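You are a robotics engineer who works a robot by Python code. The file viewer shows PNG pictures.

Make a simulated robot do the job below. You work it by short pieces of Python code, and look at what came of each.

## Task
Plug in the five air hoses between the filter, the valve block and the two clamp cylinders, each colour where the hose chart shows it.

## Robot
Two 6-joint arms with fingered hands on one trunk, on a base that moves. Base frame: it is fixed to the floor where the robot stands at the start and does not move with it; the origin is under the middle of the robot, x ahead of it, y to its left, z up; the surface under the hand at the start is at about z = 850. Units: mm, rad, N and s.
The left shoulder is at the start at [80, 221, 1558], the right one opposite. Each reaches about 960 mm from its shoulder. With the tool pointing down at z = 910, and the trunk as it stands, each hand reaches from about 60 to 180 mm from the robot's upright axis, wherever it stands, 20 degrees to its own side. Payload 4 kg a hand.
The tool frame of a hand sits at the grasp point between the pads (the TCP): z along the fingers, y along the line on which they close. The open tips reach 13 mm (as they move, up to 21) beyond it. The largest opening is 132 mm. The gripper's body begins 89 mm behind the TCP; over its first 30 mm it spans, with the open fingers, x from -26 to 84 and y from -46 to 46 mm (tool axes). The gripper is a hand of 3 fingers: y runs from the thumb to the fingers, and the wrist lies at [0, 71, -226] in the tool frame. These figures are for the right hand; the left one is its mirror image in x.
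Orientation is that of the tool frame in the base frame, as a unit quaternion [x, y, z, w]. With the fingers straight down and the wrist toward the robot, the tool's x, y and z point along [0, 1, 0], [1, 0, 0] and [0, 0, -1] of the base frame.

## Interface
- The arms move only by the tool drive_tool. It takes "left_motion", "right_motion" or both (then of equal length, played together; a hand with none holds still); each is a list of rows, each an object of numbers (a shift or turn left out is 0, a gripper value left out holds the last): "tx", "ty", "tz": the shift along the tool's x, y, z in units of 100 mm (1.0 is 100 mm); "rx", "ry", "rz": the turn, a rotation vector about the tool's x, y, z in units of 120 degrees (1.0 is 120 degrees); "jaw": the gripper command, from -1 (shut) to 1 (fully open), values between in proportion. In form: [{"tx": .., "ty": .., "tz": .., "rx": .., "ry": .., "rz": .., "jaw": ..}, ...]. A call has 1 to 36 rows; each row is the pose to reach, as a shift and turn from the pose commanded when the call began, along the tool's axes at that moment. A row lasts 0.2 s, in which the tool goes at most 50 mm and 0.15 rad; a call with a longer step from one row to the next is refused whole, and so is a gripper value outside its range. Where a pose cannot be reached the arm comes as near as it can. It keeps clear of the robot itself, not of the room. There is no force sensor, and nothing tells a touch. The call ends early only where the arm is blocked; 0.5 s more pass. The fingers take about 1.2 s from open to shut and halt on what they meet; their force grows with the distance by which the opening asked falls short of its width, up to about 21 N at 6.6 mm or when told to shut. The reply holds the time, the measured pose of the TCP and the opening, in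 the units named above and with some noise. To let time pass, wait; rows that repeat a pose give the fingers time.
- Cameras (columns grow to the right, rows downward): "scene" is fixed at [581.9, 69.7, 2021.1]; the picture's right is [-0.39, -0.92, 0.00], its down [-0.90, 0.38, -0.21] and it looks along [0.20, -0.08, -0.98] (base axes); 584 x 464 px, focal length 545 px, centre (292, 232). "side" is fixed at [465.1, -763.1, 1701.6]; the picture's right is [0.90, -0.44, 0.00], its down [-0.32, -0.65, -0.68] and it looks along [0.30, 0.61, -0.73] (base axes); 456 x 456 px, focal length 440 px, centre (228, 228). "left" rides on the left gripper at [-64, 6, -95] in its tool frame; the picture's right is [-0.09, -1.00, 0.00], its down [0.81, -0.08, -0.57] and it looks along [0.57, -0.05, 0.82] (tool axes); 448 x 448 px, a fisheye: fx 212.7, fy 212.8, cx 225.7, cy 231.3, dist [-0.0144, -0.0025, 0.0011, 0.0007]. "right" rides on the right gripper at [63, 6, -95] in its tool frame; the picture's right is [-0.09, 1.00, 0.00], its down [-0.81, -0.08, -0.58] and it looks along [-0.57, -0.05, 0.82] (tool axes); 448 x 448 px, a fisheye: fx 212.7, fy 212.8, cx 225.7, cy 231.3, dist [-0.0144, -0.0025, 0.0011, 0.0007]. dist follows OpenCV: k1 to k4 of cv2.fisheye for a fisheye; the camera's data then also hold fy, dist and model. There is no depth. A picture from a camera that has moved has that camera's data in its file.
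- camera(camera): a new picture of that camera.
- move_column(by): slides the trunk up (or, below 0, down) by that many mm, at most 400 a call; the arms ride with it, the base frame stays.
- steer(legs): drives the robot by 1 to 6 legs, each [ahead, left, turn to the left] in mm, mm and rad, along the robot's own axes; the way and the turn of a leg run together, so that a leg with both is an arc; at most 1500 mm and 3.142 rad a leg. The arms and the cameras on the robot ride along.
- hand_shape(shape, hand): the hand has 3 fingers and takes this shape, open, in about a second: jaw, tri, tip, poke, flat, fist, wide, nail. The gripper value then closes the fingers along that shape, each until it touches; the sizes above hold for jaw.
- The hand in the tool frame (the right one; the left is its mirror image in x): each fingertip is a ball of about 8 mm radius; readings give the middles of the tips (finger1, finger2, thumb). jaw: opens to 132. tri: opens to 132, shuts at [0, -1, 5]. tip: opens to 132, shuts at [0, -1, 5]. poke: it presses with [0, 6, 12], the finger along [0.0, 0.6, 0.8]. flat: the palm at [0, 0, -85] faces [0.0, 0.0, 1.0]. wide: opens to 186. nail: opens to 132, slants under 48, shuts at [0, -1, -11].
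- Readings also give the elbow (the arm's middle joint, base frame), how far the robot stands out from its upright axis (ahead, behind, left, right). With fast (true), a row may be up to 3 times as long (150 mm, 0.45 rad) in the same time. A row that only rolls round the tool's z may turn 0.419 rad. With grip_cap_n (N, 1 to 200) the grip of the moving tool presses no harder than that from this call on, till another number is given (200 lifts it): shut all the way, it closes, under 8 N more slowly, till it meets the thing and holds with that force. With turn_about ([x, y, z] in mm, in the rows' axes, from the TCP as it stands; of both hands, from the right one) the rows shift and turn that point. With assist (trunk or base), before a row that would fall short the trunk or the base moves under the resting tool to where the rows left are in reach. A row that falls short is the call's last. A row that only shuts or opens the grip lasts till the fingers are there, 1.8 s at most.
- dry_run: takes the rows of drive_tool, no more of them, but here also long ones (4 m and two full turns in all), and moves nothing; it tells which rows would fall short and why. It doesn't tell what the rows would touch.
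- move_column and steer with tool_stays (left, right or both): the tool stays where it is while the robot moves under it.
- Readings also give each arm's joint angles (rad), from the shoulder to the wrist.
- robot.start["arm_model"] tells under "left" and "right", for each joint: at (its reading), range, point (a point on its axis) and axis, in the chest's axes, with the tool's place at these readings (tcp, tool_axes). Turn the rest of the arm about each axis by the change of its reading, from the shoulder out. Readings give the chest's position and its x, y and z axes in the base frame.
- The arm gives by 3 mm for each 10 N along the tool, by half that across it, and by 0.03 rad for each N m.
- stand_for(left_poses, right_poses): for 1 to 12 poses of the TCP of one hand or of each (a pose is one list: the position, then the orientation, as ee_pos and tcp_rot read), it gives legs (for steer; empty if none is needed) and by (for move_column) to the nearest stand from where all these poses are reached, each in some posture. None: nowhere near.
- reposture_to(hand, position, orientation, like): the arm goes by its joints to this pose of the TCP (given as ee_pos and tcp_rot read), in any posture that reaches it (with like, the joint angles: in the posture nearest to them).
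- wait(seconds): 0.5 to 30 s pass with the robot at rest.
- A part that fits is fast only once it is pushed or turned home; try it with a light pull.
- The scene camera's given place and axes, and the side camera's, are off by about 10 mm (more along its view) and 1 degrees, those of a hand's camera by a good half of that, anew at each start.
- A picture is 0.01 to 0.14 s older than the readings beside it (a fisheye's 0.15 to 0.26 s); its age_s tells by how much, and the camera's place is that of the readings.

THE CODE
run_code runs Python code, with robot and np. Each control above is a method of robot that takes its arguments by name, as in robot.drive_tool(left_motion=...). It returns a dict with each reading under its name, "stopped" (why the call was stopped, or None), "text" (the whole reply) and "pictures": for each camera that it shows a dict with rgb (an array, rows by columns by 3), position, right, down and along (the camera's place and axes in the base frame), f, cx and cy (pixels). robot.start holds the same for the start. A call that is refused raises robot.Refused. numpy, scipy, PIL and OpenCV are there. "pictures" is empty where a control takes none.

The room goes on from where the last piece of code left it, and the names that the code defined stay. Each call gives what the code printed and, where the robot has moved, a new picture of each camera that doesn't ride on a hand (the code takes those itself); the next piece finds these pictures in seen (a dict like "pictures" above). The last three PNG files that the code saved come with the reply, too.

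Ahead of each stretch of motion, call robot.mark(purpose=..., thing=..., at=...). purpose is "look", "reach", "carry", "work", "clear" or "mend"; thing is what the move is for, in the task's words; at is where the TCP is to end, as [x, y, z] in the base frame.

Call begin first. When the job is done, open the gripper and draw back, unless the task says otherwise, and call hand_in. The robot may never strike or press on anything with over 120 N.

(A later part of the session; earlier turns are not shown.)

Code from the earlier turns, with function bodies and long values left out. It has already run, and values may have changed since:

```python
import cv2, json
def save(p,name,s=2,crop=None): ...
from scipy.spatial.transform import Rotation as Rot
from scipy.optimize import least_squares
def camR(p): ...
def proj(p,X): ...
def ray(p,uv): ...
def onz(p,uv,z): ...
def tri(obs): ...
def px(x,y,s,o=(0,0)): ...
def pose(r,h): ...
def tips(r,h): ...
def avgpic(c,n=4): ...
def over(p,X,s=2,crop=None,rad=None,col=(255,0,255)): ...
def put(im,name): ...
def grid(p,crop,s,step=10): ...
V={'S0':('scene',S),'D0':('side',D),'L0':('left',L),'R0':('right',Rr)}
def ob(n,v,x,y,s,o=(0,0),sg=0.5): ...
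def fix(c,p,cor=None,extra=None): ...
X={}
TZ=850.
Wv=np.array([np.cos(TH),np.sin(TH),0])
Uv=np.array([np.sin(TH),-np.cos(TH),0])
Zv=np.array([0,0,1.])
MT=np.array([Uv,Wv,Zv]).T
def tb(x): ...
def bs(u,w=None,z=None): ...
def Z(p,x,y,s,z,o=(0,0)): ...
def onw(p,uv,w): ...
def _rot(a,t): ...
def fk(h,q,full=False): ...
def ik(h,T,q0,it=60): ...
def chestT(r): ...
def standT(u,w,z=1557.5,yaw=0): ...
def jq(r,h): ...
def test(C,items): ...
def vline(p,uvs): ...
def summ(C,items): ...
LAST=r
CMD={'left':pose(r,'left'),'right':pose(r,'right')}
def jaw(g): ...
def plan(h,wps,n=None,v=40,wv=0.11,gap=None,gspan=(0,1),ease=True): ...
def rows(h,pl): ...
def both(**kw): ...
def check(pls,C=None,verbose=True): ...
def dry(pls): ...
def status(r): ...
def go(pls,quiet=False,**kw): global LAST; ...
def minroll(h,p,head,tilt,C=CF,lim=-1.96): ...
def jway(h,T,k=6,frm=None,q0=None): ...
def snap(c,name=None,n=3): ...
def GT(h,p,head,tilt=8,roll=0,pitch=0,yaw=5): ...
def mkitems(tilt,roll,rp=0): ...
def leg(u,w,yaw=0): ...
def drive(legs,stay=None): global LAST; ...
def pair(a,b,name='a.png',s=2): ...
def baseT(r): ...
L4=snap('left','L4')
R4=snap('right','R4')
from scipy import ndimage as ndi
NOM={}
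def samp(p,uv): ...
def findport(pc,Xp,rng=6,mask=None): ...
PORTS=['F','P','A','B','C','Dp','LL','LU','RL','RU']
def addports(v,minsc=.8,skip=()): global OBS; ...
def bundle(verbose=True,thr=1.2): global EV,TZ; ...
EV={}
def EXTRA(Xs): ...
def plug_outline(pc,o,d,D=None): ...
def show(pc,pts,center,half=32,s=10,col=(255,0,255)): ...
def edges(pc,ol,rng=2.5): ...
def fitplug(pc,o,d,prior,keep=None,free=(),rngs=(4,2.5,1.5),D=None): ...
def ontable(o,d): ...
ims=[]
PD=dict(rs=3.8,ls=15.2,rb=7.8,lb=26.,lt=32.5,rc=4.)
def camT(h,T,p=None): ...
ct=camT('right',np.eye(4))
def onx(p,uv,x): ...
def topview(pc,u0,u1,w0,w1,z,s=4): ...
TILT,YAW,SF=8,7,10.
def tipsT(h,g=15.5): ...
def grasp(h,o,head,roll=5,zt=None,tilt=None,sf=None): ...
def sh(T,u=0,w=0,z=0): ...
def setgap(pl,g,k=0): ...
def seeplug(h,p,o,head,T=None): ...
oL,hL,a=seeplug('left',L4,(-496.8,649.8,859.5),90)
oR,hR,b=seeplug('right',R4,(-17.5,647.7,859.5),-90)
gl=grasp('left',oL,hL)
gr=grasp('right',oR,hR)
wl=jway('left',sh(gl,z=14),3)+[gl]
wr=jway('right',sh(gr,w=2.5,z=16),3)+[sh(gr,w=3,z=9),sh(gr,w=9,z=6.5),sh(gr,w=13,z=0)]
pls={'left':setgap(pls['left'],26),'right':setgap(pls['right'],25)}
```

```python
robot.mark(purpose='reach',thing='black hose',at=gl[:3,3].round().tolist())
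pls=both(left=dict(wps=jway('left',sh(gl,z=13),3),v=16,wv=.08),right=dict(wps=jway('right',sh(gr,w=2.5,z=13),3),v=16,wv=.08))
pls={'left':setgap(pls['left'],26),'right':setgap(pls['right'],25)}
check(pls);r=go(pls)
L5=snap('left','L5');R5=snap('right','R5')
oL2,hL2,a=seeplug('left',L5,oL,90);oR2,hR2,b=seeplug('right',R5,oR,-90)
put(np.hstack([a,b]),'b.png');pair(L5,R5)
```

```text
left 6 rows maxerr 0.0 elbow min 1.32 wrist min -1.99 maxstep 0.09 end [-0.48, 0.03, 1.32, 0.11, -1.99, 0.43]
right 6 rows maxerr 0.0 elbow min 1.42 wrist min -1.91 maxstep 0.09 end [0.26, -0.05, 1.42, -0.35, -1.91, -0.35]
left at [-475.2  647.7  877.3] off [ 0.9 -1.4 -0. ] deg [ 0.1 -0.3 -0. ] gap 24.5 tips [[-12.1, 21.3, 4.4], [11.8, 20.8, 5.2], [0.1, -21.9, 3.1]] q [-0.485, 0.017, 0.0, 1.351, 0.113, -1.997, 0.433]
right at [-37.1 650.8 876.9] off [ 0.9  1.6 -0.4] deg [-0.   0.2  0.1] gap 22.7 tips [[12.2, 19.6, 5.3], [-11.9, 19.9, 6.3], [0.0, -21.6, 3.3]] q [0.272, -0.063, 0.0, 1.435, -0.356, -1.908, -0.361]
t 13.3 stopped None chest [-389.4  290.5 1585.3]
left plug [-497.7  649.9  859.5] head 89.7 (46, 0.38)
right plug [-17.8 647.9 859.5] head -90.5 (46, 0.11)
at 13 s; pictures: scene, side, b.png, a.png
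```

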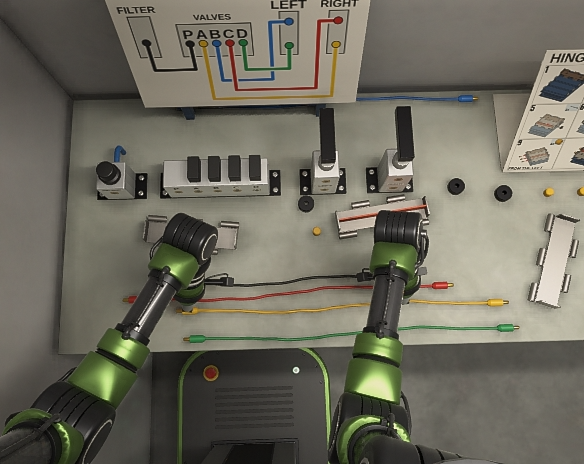

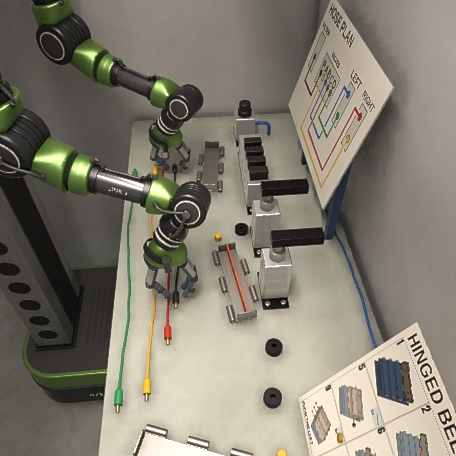

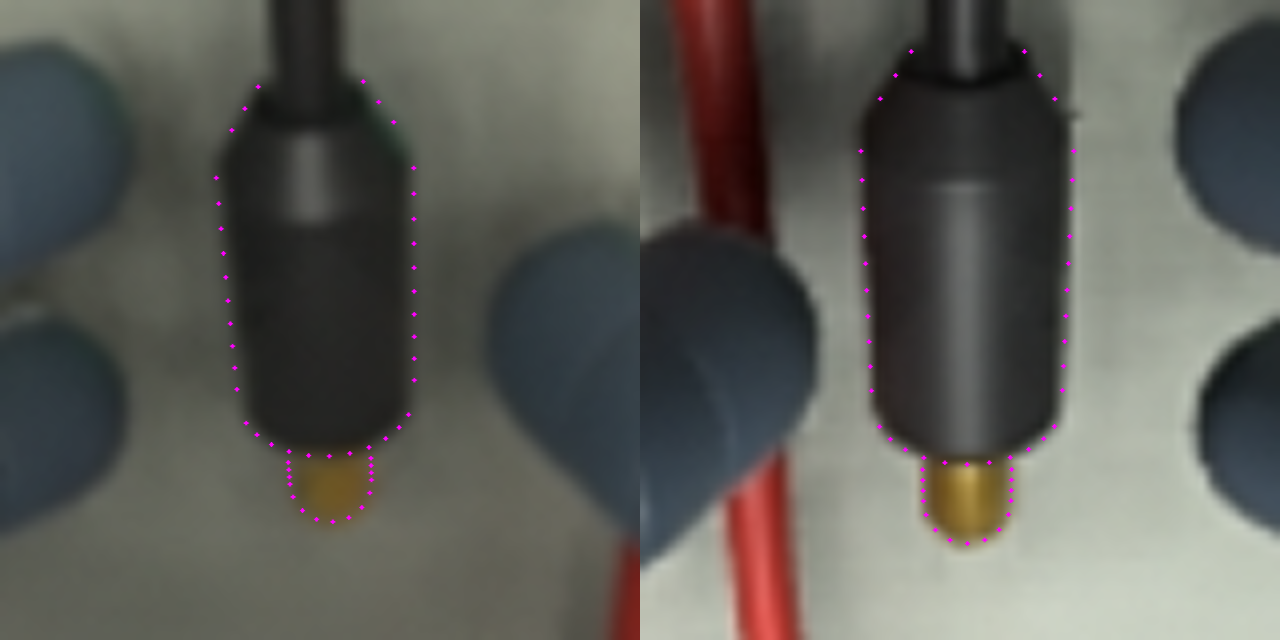

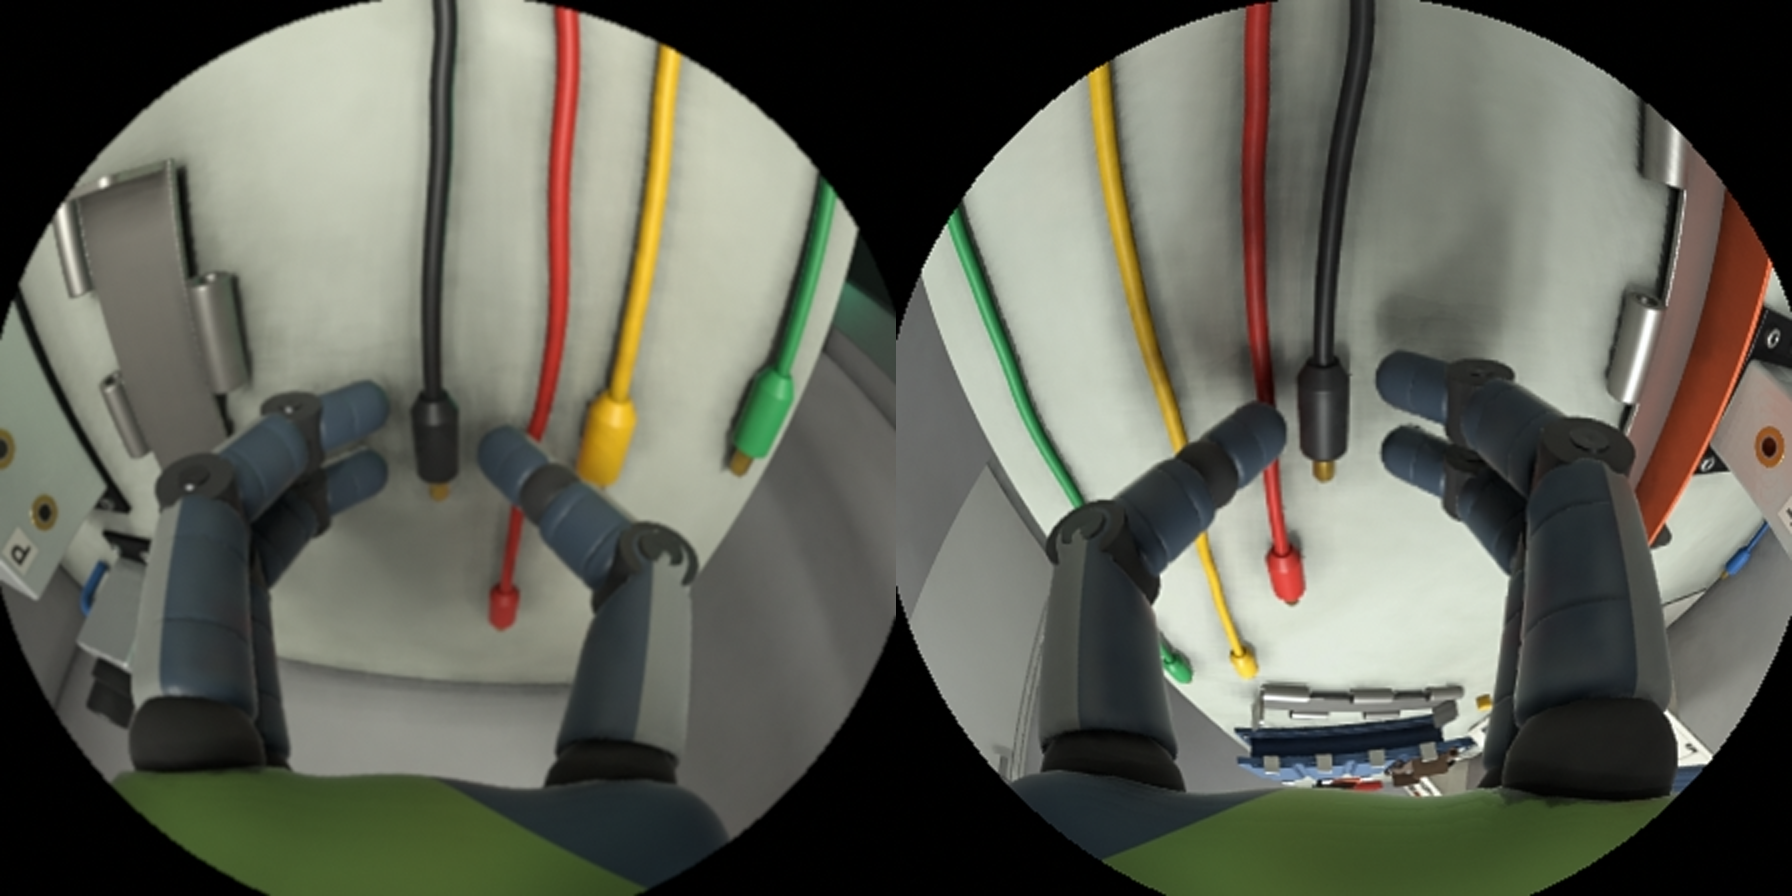

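```python
gl=grasp('left',oL2,hL2);gr=grasp('right',oR2,hR2+2)
pls=both(left=dict(wps=[gl],v=5),right=dict(wps=[sh(gr,w=3,z=8.5),sh(gr,w=9,z=6),sh(gr,w=12,z=0)],v=5))
check(pls);r=go(pls)
L6=snap('left','L6');R6=snap('right','R6')
oL3,hL3,a=seeplug('left',L6,oL2,90);oR3,hR3,b=seeplug('right',R6,oR2+[0,8,0],-85)
put(np.hstack([a,b]),'b.png');pair(L6,R6)
```

```text
left 6 rows maxerr 0.0 elbow min 1.28 wrist min -1.99 maxstep 0.01 end [-0.48, 0.04, 1.28, 0.11, -1.96, 0.42]
right 6 rows maxerr 0.0 elbow min 1.35 wrist min -1.90 maxstep 0.02 end [0.25, -0.02, 1.35, -0.36, -1.87, -0.35]
left at [-476.8  648.3  865.3] off [ 0.2 -1.   1. ] deg [-0.1 -0.3  0.2] gap 26.4 tips [[-12.1, 21.3, 4.4], [11.8, 20.8, 5.2], [0.1, -21.9, 3.1]] q [-0.48, 0.035, 0.0, 1.293, 0.11, -1.958, 0.422]
right at [-36.9 656.9 870.3] off [ 1.5 -1.9  6. ] deg [-0.8 -0.4  0. ] gap 25.7 tips [[12.2, 19.6, 5.3], [-11.9, 19.9, 6.3], [0.2, -22.8, 4.3]] q [0.255, -0.026, 0.0, 1.367, -0.368, -1.89, -0.36]
t 15.2 stopped None chest [-390.5  288.1 1587.7]
left plug [-500.7  651.8  854.9] head 89.6 (45, 0.14)
right plug [-15.1 656.5 859.5] head -79.3 (9, 0.47)
at 16 s; pictures: scene, side, b.png, a.png
```

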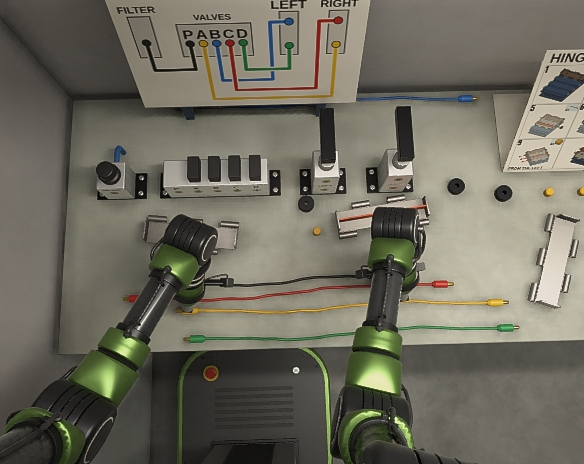

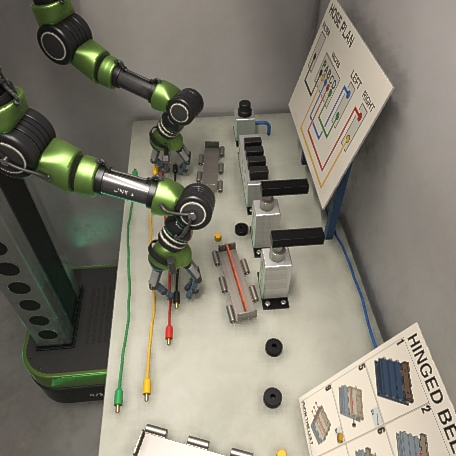

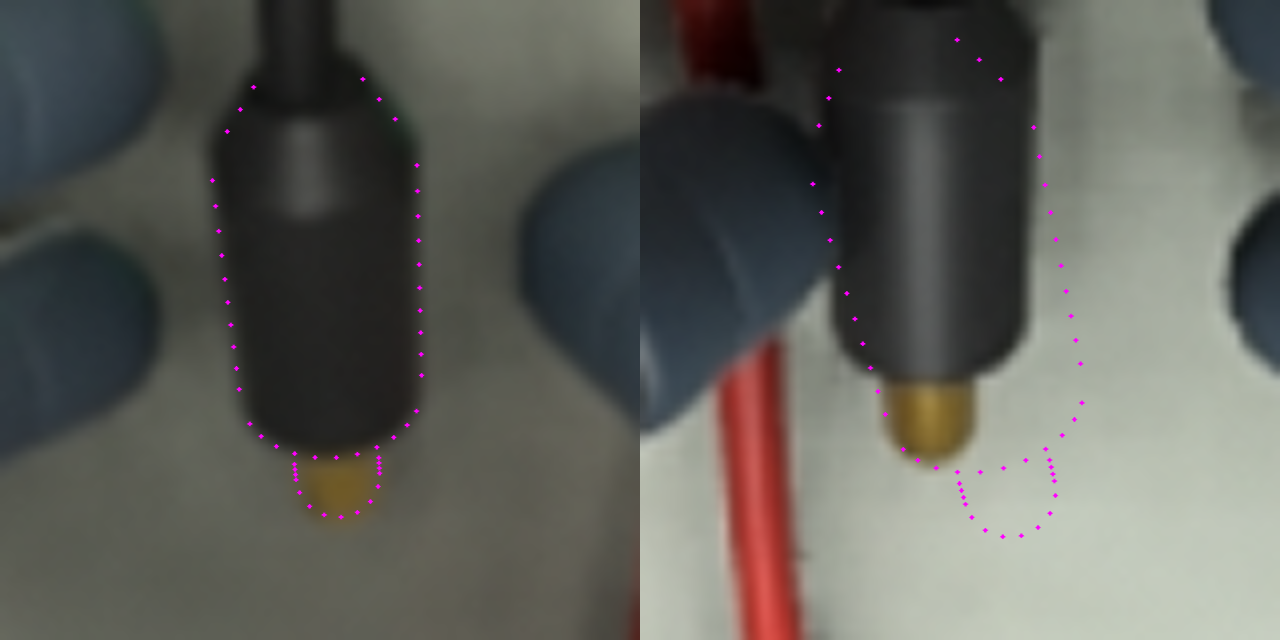

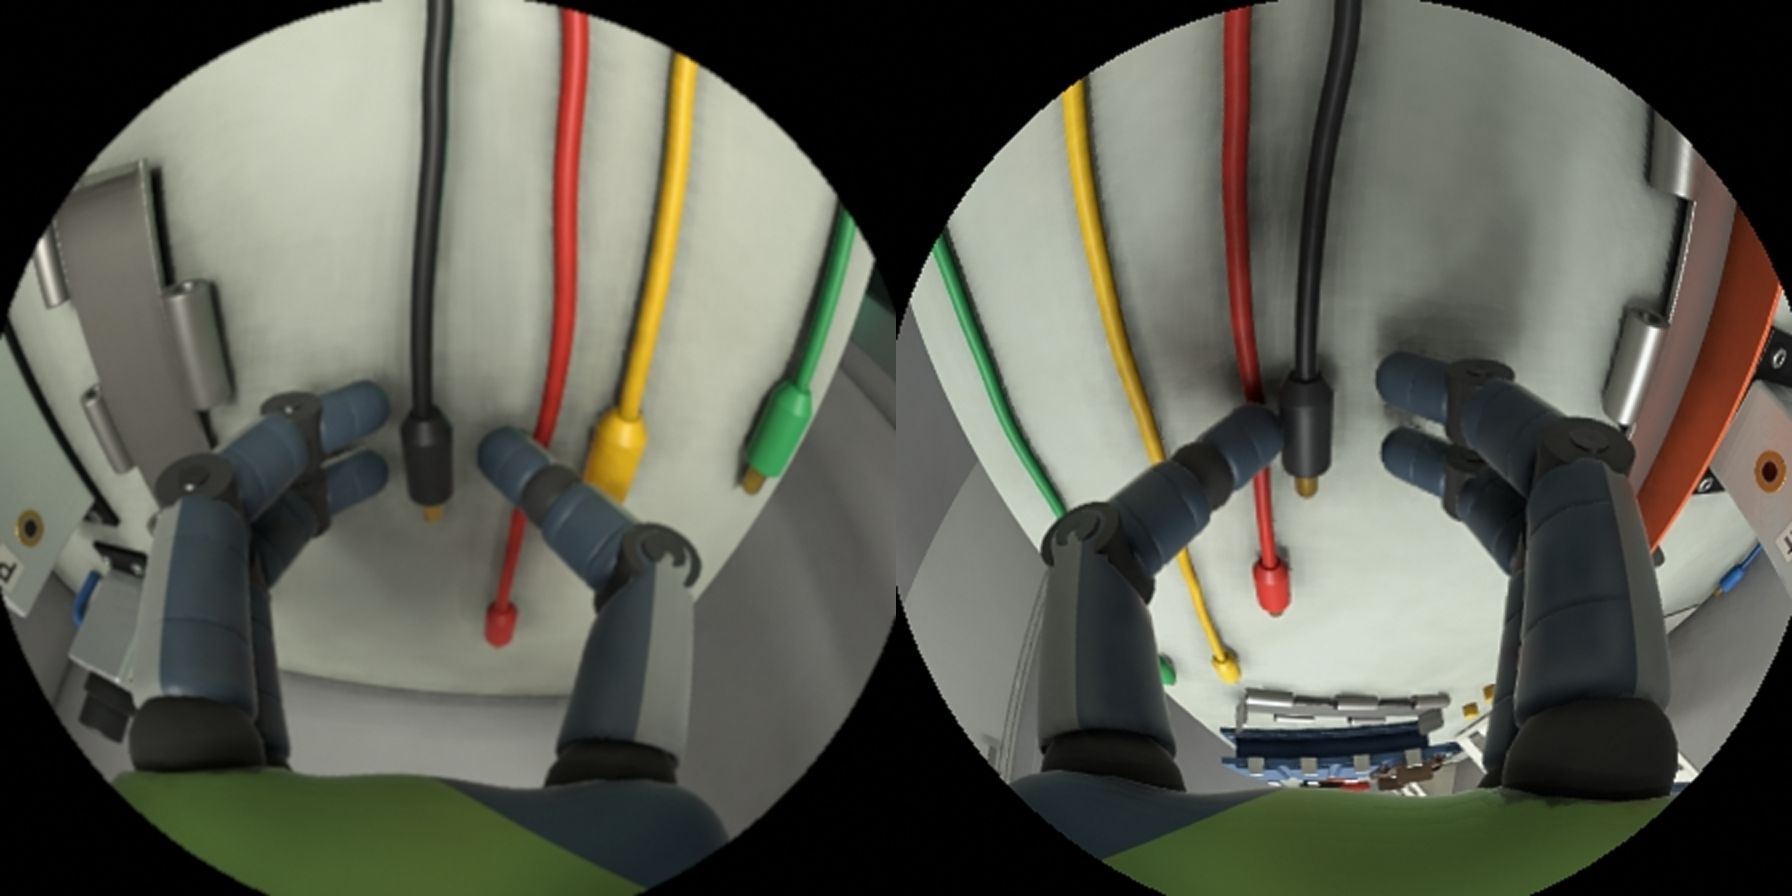

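```python
def fitplug(pc,o,d,prior,keep=None,free=('rb',),rngs=(4,2.5,1.5),D=None):
    D0=dict(D or PD);D=dict(D0);o=np.array(o,float);d=np.array(d,float)/np.linalg.norm(d)
    for rng in rngs:
        ol=plug_outline(pc,o,d,D);ed=edges(pc,ol,rng)
        idx=[i for i,e in enumerate(ed) if e is not None and ol[i][2]!='cone' and (keep is None or keep(ol[i],o,d))]
        b1=np.cross(d,[.3,.2,.9]);b1/=np.linalg.norm(b1);b2=np.cross(d,b1);N0=len(ol)
        def un(x):
            dd=d+b1*x[3]+b2*x[4];DD=dict(D);DD.update({k:D[k]+x[5+i] for i,k in enumerate(free)});return o+x[:3],dd/np.linalg.norm(dd),DD
        def res(x):
            oo,dd,DD=un(x);l=plug_outline(pc,oo,dd,DD);pr=np.r_[prior(oo,dd),[(DD[k]-D0[k])/.15 for k in free]]
            if len(l)!=N0: return np.r_[np.ones(len(idx))*2,pr]
            uv=proj(pc,[l[i][0] for i in idx]);e=np.array([(uv[k]-ed[i][0])@ed[i][1]/.35 for k,i in enumerate(idx)])
            return np.r_[np.sign(e)*1.5*np.sqrt(np.log1p((e/1.5)**2)),pr]
        s=least_squares(res,np.zeros(5+len(free)),x_scale=[1,1,1,.03,.03]+[1]*len(free));o,d,D=un(s.x)
    return o,d,D,(len(idx),round(float(np.median(np.abs(s.fun[:len(idx)]))*.35),2),round(float(D['rb']),2))
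def portoff(h,p,T=None,names=PORTS,minsc=.6):
    pc=camT(h,CMD[h] if T is None else T,p);o={}
    for n in names:
        uv=proj(pc,X[n])
        if np.hypot(uv[0]-223.5,uv[1]-223.5)>217 or np.linalg.norm(X[n]-pc['position'])>400: continue
        q,sc,_=findport(pc,X[n],8)
        if q is not None and sc>minsc: o[n]=(tb(onw(pc,q,X[n]@Wv)-X[n]).round(2).tolist(),round(float(sc),2))
    return o
for nm,h,p in(('L4','left',L4),('L5','left',L5),('L6','left',L6),('R5','right',R5),('R6','right',R6)): print(nm,portoff(h,p,p['cmd']))
oL3,hL3,a=seeplug('left',L6,oL2,90)
Tm=pose(LAST,'right');oR3,hR3,b=seeplug('right',R6,oR2+[0,6,0],-88,Tm)
put(np.hstack([a,b]),'b.png')
put(topview(camT('right',Tm,R6),-100,30,590,700,TZ+3,6),'a.png')
print(tb(tips(LAST,'right')))
```

```text
L4 {'P': ([-1.45, -0.0, -1.54], 0.96), 'A': ([-1.19, -0.0, -1.64], 0.97), 'B': ([-1.14, 0.0, -1.84], 0.97)}
L5 {'P': ([-1.26, -0.0, -0.24], 0.97)}
L6 {'P': ([1.05, -0.0, -0.9], 0.97)}
R5 {'RL': ([-0.7, -0.0, -0.45], 0.88)}
R6 {'RL': ([-1.74, -0.0, -2.56], 0.9)}
left plug [-495.5  651.   859.5] head 89.6 (44, 0.14, 7.48)
right plug [-16.6 651.  859.5] head -79.6 (24, 0.27, 7.88)
[[-51.  675.  864.3]
 [-27.3 678.7 867. ]
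 [-33.2 634.7 864.8]]
at 16 s; pictures: b.png, a.png
```

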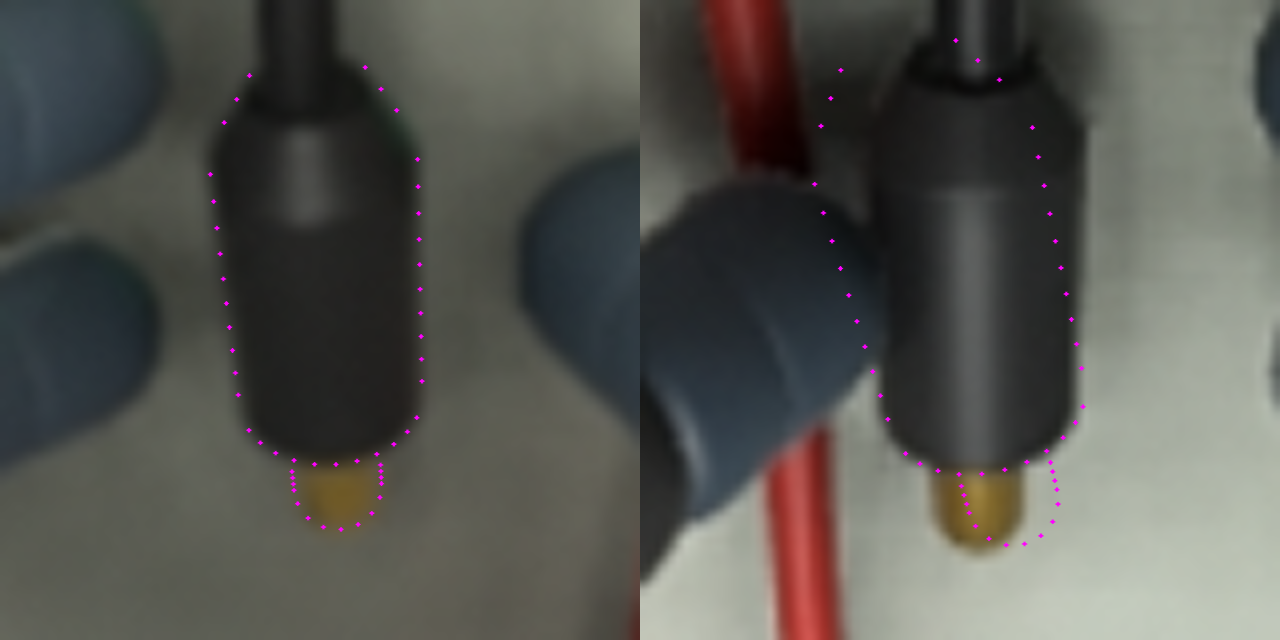

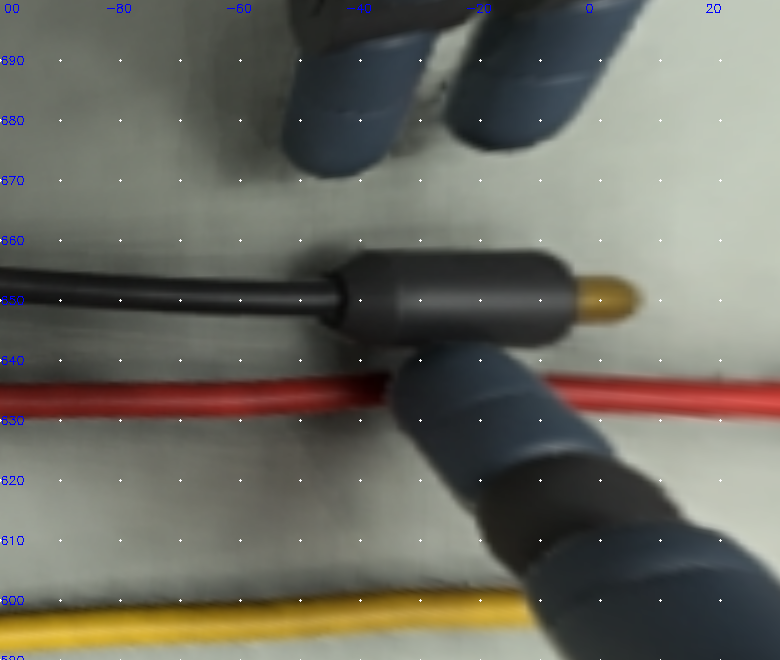

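```python
robot.mark(purpose='mend',thing='black hose',at=sh(gr,w=25)[:3,3].round().tolist())
pls={'right':plan('right',[sh(gr,w=11,z=9.8),sh(gr,u=-.5,w=19,z=9.3),sh(gr,u=-1,w=24,z=5.5),sh(gr,u=-1,w=25,z=0.3)],v=6)}
pls['left']=plan('left',[sh(gl,u=1.4,w=.8,z=.5)],n=len(pls['right']))
check(pls);r=go(pls)
L7=snap('left','L7');R7=snap('right','R7')
print(portoff('left',L7),portoff('right',R7))
oL3,hL3,a=seeplug('left',L7,oL2,90)
put(topview(camT('right',CMD['right'],R7),-100,30,610,720,TZ+8,6),'b.png');pair(L7,R7)
print(tb(tipsT('right',25)@CMD['right'][:3,:3].T+CMD['right'][:3,3]),tb(tipsT('left',25)@CMD['left'][:3,:3].T+CMD['left'][:3,3]))
```

```text
right 7 rows maxerr 0.0 elbow min 1.29 wrist min -1.89 maxstep 0.03 end [0.24, 0.02, 1.29, -0.35, -1.86, -0.34]
left 7 rows maxerr 0.0 elbow min 1.25 wrist min -1.95 maxstep 0.00 end [-0.48, 0.06, 1.25, 0.11, -1.95, 0.42]
left at [-476.3  649.8  865.9] off [-0.7 -0.3  1.1] deg [-0.1 -0.2  0.1] gap 26.4 tips [[-12.1, 21.3, 4.4], [11.8, 20.8, 5.2], [0.1, -21.9, 3.1]] q [-0.482, 0.035, 0.0, 1.293, 0.11, -1.962, 0.424]
right at [-38.5 671.9 866.8] off [1.  0.1 2.2] deg [-0.1  0.  -0.1] gap 24.7 tips [[12.2, 19.6, 5.3], [-11.9, 19.9, 6.3], [-0.1, -21.3, 5.1]] q [0.248, 0.007, 0.0, 1.323, -0.354, -1.871, -0.346]
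t 17.6 stopped None chest [-390.6  288.9 1586.4]
{'P': ([1.86, 0.0, -0.27], 0.97)} {'RL': ([-0.69, -0.0, -1.16], 0.9)}
left plug [-495.1  653.   859.5] head 89.6 (45, 0.12, 7.46)
[[-29.9 693.9 862.9]
 [-53.5 690.6 859.3]
 [-35.7 651.2 859. ]] [[-485.6  671.9  863.1]
 [-462.   669.1  859.5]
 [-478.9  629.4  859.2]]
at 18 s; pictures: scene, side, b.png, a.png
```

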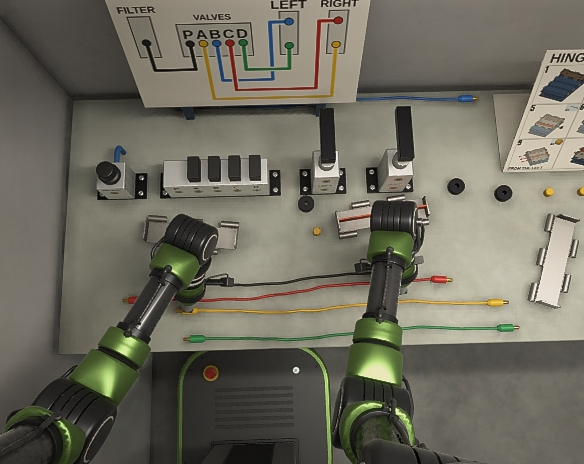

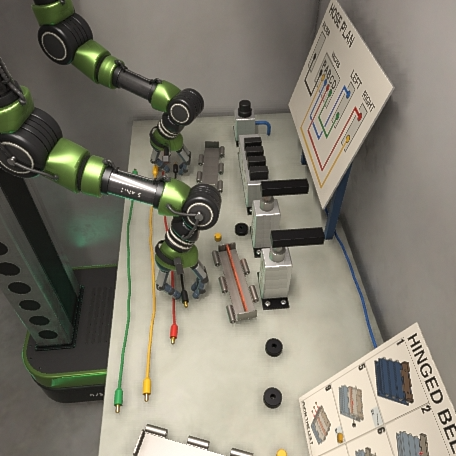

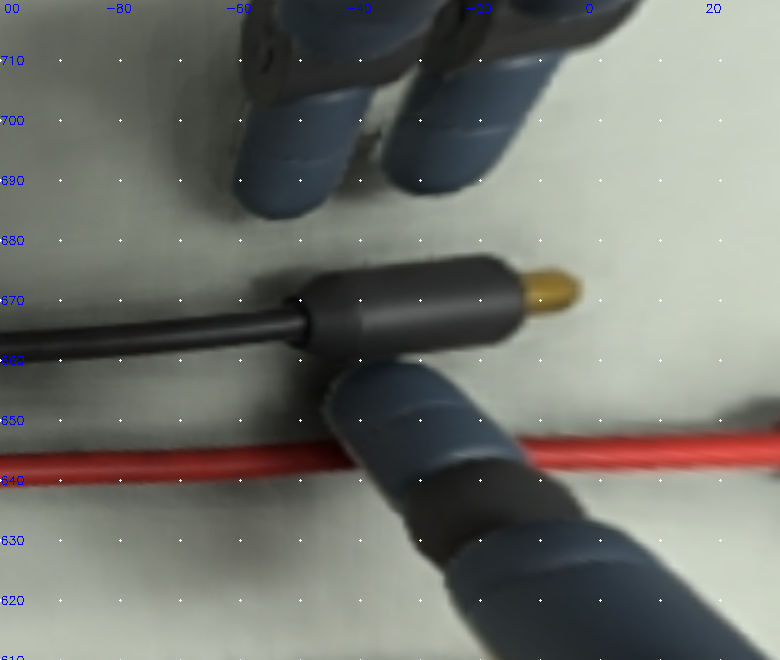

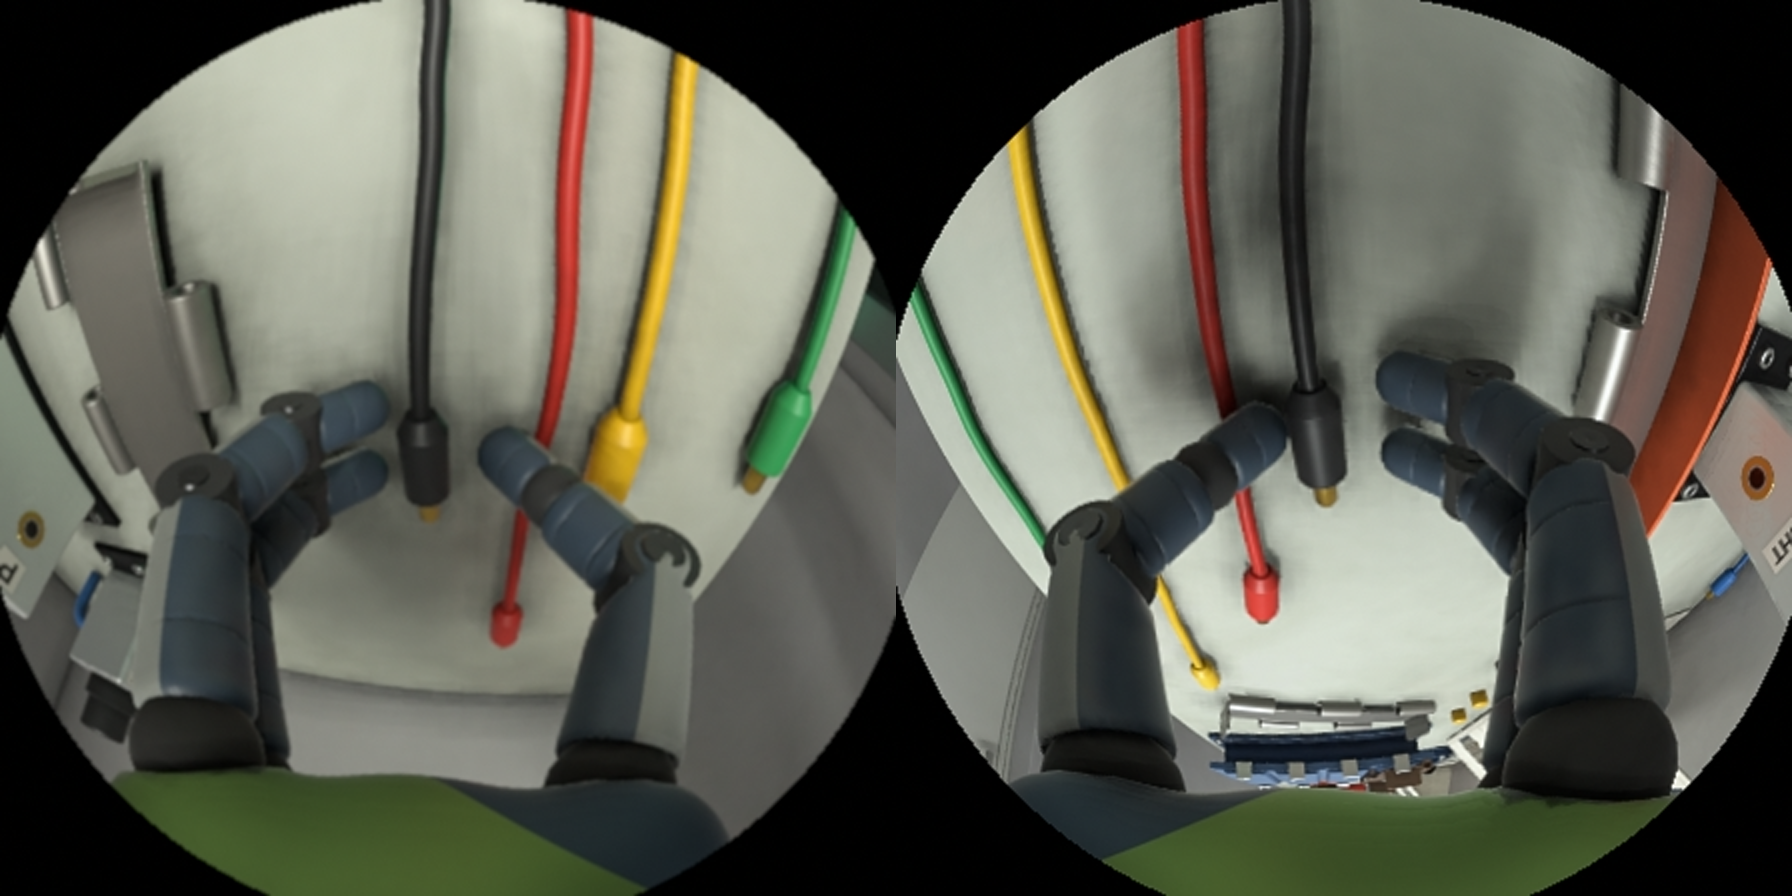

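```python
robot.mark(purpose='reach',thing='black hose',at=CMD['right'][:3,3].round().tolist())
oR3,hR3,b=seeplug('right',R7,(-18,670,859.5),-85.5,sh(CMD['right'],z=1.3))
gr2=grasp('right',oR3+[0,3.5,0],hR3);print(tb(gr2[:3,3]),tb(CMD['right'][:3,3]))
pls={'left':[(CMD['left'],26),(CMD['left'],26)],'right':[(gr2,25),(gr2,25)]}
for h in pls: pls[h]+=[(pls[h][-1][0],0)]
r=go(pls)
L8=snap('left','L8');R8=snap('right','R8')
put(np.hstack([grid(L8,(150,170,290,290),6),grid(R8,(150,160,290,280),6)]),'a.png')
```

```text
right plug [-19.  670.1 859.5] head -83.4 (42, 0.11, 7.74)
[-39.4 670.7 864.3] [-39.4 671.9 864.6]
left at [-475.6  649.5  866.6] off [ 0.  -0.6  1.8] deg [ 0.2 -0.4  0.1] gap 8.3 tips [[-13.1, 11.3, 5.2], [12.2, 10.7, 5.2], [-0.3, -13.0, 4.0]] q [-0.483, 0.031, 0.0, 1.297, 0.11, -1.957, 0.426]
right at [-37.8 672.1 865.8] off [1.7 1.4 1.5] deg [ 0.3  0.1 -0.1] gap 10.7 tips [[11.9, 11.2, 4.7], [-12.3, 10.9, 4.6], [-0.4, -13.1, 3.6]] q [0.239, -0.01, 0.0, 1.342, -0.393, -1.84, -0.421]
t 19.8 stopped None chest [-388.6  289.9 1586.6]
at 20 s; pictures: scene, side, a.png
```

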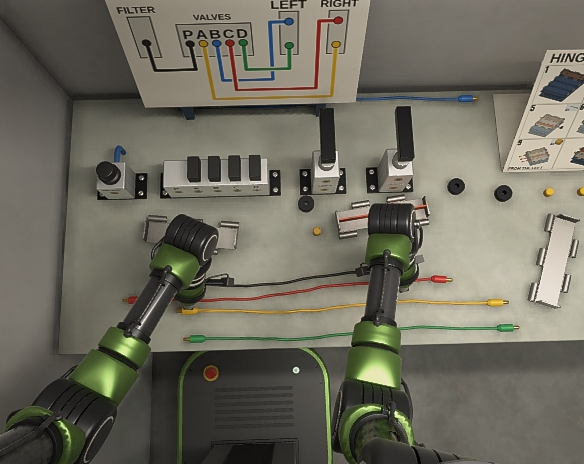

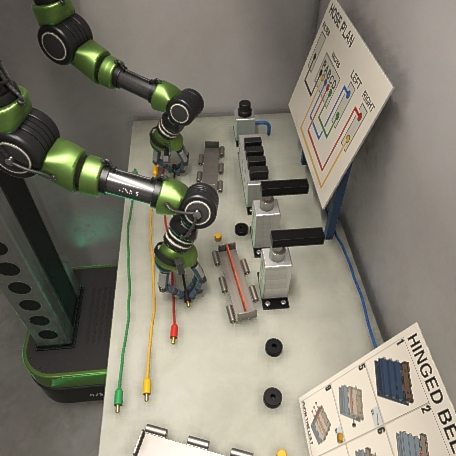

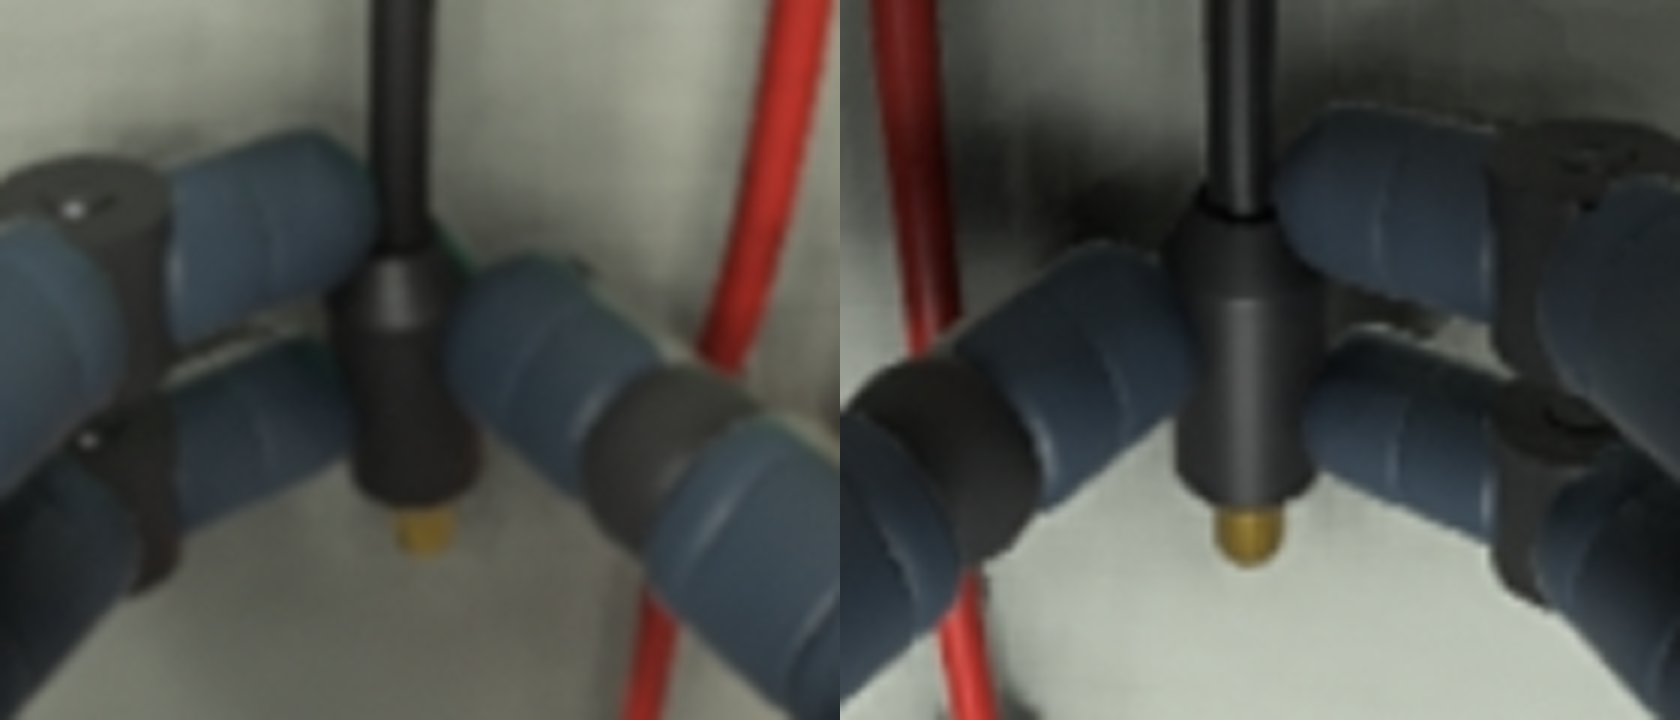

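```python
HELD={}
def nominal_hold(h):
    T=grasp(h,(0,0,TZ+8),0,5,zt=TZ+8.7);Ti=np.linalg.inv(T)
    return Ti[:3,:3]@bs(0,0,TZ+8)+Ti[:3,3],Ti[:3,:3]@Wv
def hold(h,o,head=0,roll=0,pitch=0):
    po,pd=HELD[h];R=GT(h,(0,0,0),head,TILT,roll,pitch,YAW)[:3,:3]
    a=np.radians(head);b=np.radians(pitch);d=(np.cos(a)*Wv-np.sin(a)*Uv)*np.cos(b)-Zv*np.sin(b)
    c=R@pd;ax=np.cross(c,d);R=Rot.from_rotvec(ax/(np.linalg.norm(ax)+1e-12)*np.arctan2(np.linalg.norm(ax),c@d)).as_matrix()@R
    T=np.eye(4);T[:3,:3]=R;T[:3,3]=bs(o)-R@po;return T
def plugnow(h,T=None):
    T=CMD[h] if T is None else T;po,pd=HELD[h];d=tb(T[:3,:3]@pd)
    return tb(T[:3,:3]@po+T[:3,3]),round(float(np.degrees(np.arctan2(-d[0],d[1]))),1),round(float(np.degrees(-np.arcsin(d[2]))),1)
def keepheld(e,o,d):
    a=(e[0]-o)@d
    return e[2] in('front','tip','stem') or (e[2]=='body' and a>-3)
def seeheld(h,p,init=None,tight=1.,keep=keepheld):
    pc=camT(h,np.eye(4),p);o0,d0=HELD[h] if init is None else init
    los=o0-pc['position'];los/=np.linalg.norm(los)
    def prior(o,d):
        c=o-d*14-(o0-d0*14);return np.r_[c/4,c@los/(.5*tight),(d-d0)/.06]
    o,d,Dn,q=fitplug(pc,o0,d0,prior,keep)
    print(h,'held',o,d.round(3).tolist(),'vs',o0,d0.round(3).tolist(),q)
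    return (o,d),show(pc,[x[0] for x in plug_outline(pc,o,d,Dn)],o-d*10,40,10)
for h in CMD: HELD[h]=nominal_hold(h);print(HELD[h],plugnow(h))
robot.mark(purpose='carry',thing='black hose',at=hold('left',(-635,820,907))[:3,3].round().tolist())
pls=both(left=dict(wps=[hold('left',(-495,651,870),88,7),hold('left',(-495,665,900),65,12)],v=16,wv=.1),
         right=dict(wps=[hold('right',(-20,673,870),-82,5),hold('right',(-45,685,900),-62,5)],v=16,wv=.1))
check(pls);r=go(pls)
L9=snap('left','L9');R9=snap('right','R9')
a=seeheld('left',L9)[1];b=seeheld('right',R9)[1];put(np.hstack([a,b]),'b.png');pair(L9,R9)
```

```text
(array([19.4, -2.4,  9.2]), array([ 1. , -0.1,  0.1])) (array([-496.3,  650.7,  858.5]), 89.7, -0.0)
(array([-19.4,  -2.4,   9.2]), array([-1. , -0.1,  0.1])) (array([-19. , 673.6, 858. ]), -83.4, 0.0)
left 7 rows maxerr 0.0 elbow min 1.31 wrist min -1.99 maxstep 0.09 end [-0.55, -0.08, 1.55, -0.14, -1.98, 0.04]
right 7 rows maxerr 0.0 elbow min 1.35 wrist min -1.88 maxstep 0.07 end [0.14, -0.09, 1.55, -0.53, -1.84, -0.73]
left at [-477.9  654.6  905.9] off [-1.1 -0.5 -0.3] deg [ 0.1 -0.4 -0. ] gap 8.3 tips [[-13.1, 11.3, 5.2], [12.2, 10.7, 5.2], [-0.3, -13.0, 4.0]] q [-0.552, -0.098, 0.0, 1.573, -0.138, -1.979, 0.042]
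right at [-61.1 673.9 906. ] off [ 1.9 -0.9 -0.3] deg [-0.3 -0.1 -0.3] gap 10.8 tips [[12.1, 11.8, 5.0], [-12.3, 10.9, 4.6], [-0.4, -13.1, 3.6]] q [0.14, -0.105, 0.0, 1.564, -0.529, -1.84, -0.73]
t 21.5 stopped None chest [-388.6  290.  1586.6]
left held [19.8 -3.8  9.2] [0.978, -0.145, 0.147] vs [19.4 -2.4  9.2] [0.983, -0.121, 0.139] (28, 0.14, 7.65)
right held [-19.3  -2.    9.3] [-0.983, -0.119, 0.139] vs [-19.4  -2.4   9.2] [-0.983, -0.121, 0.139] (27, 0.11, 7.77)
at 21 s; pictures: scene, side, b.png, a.png
```

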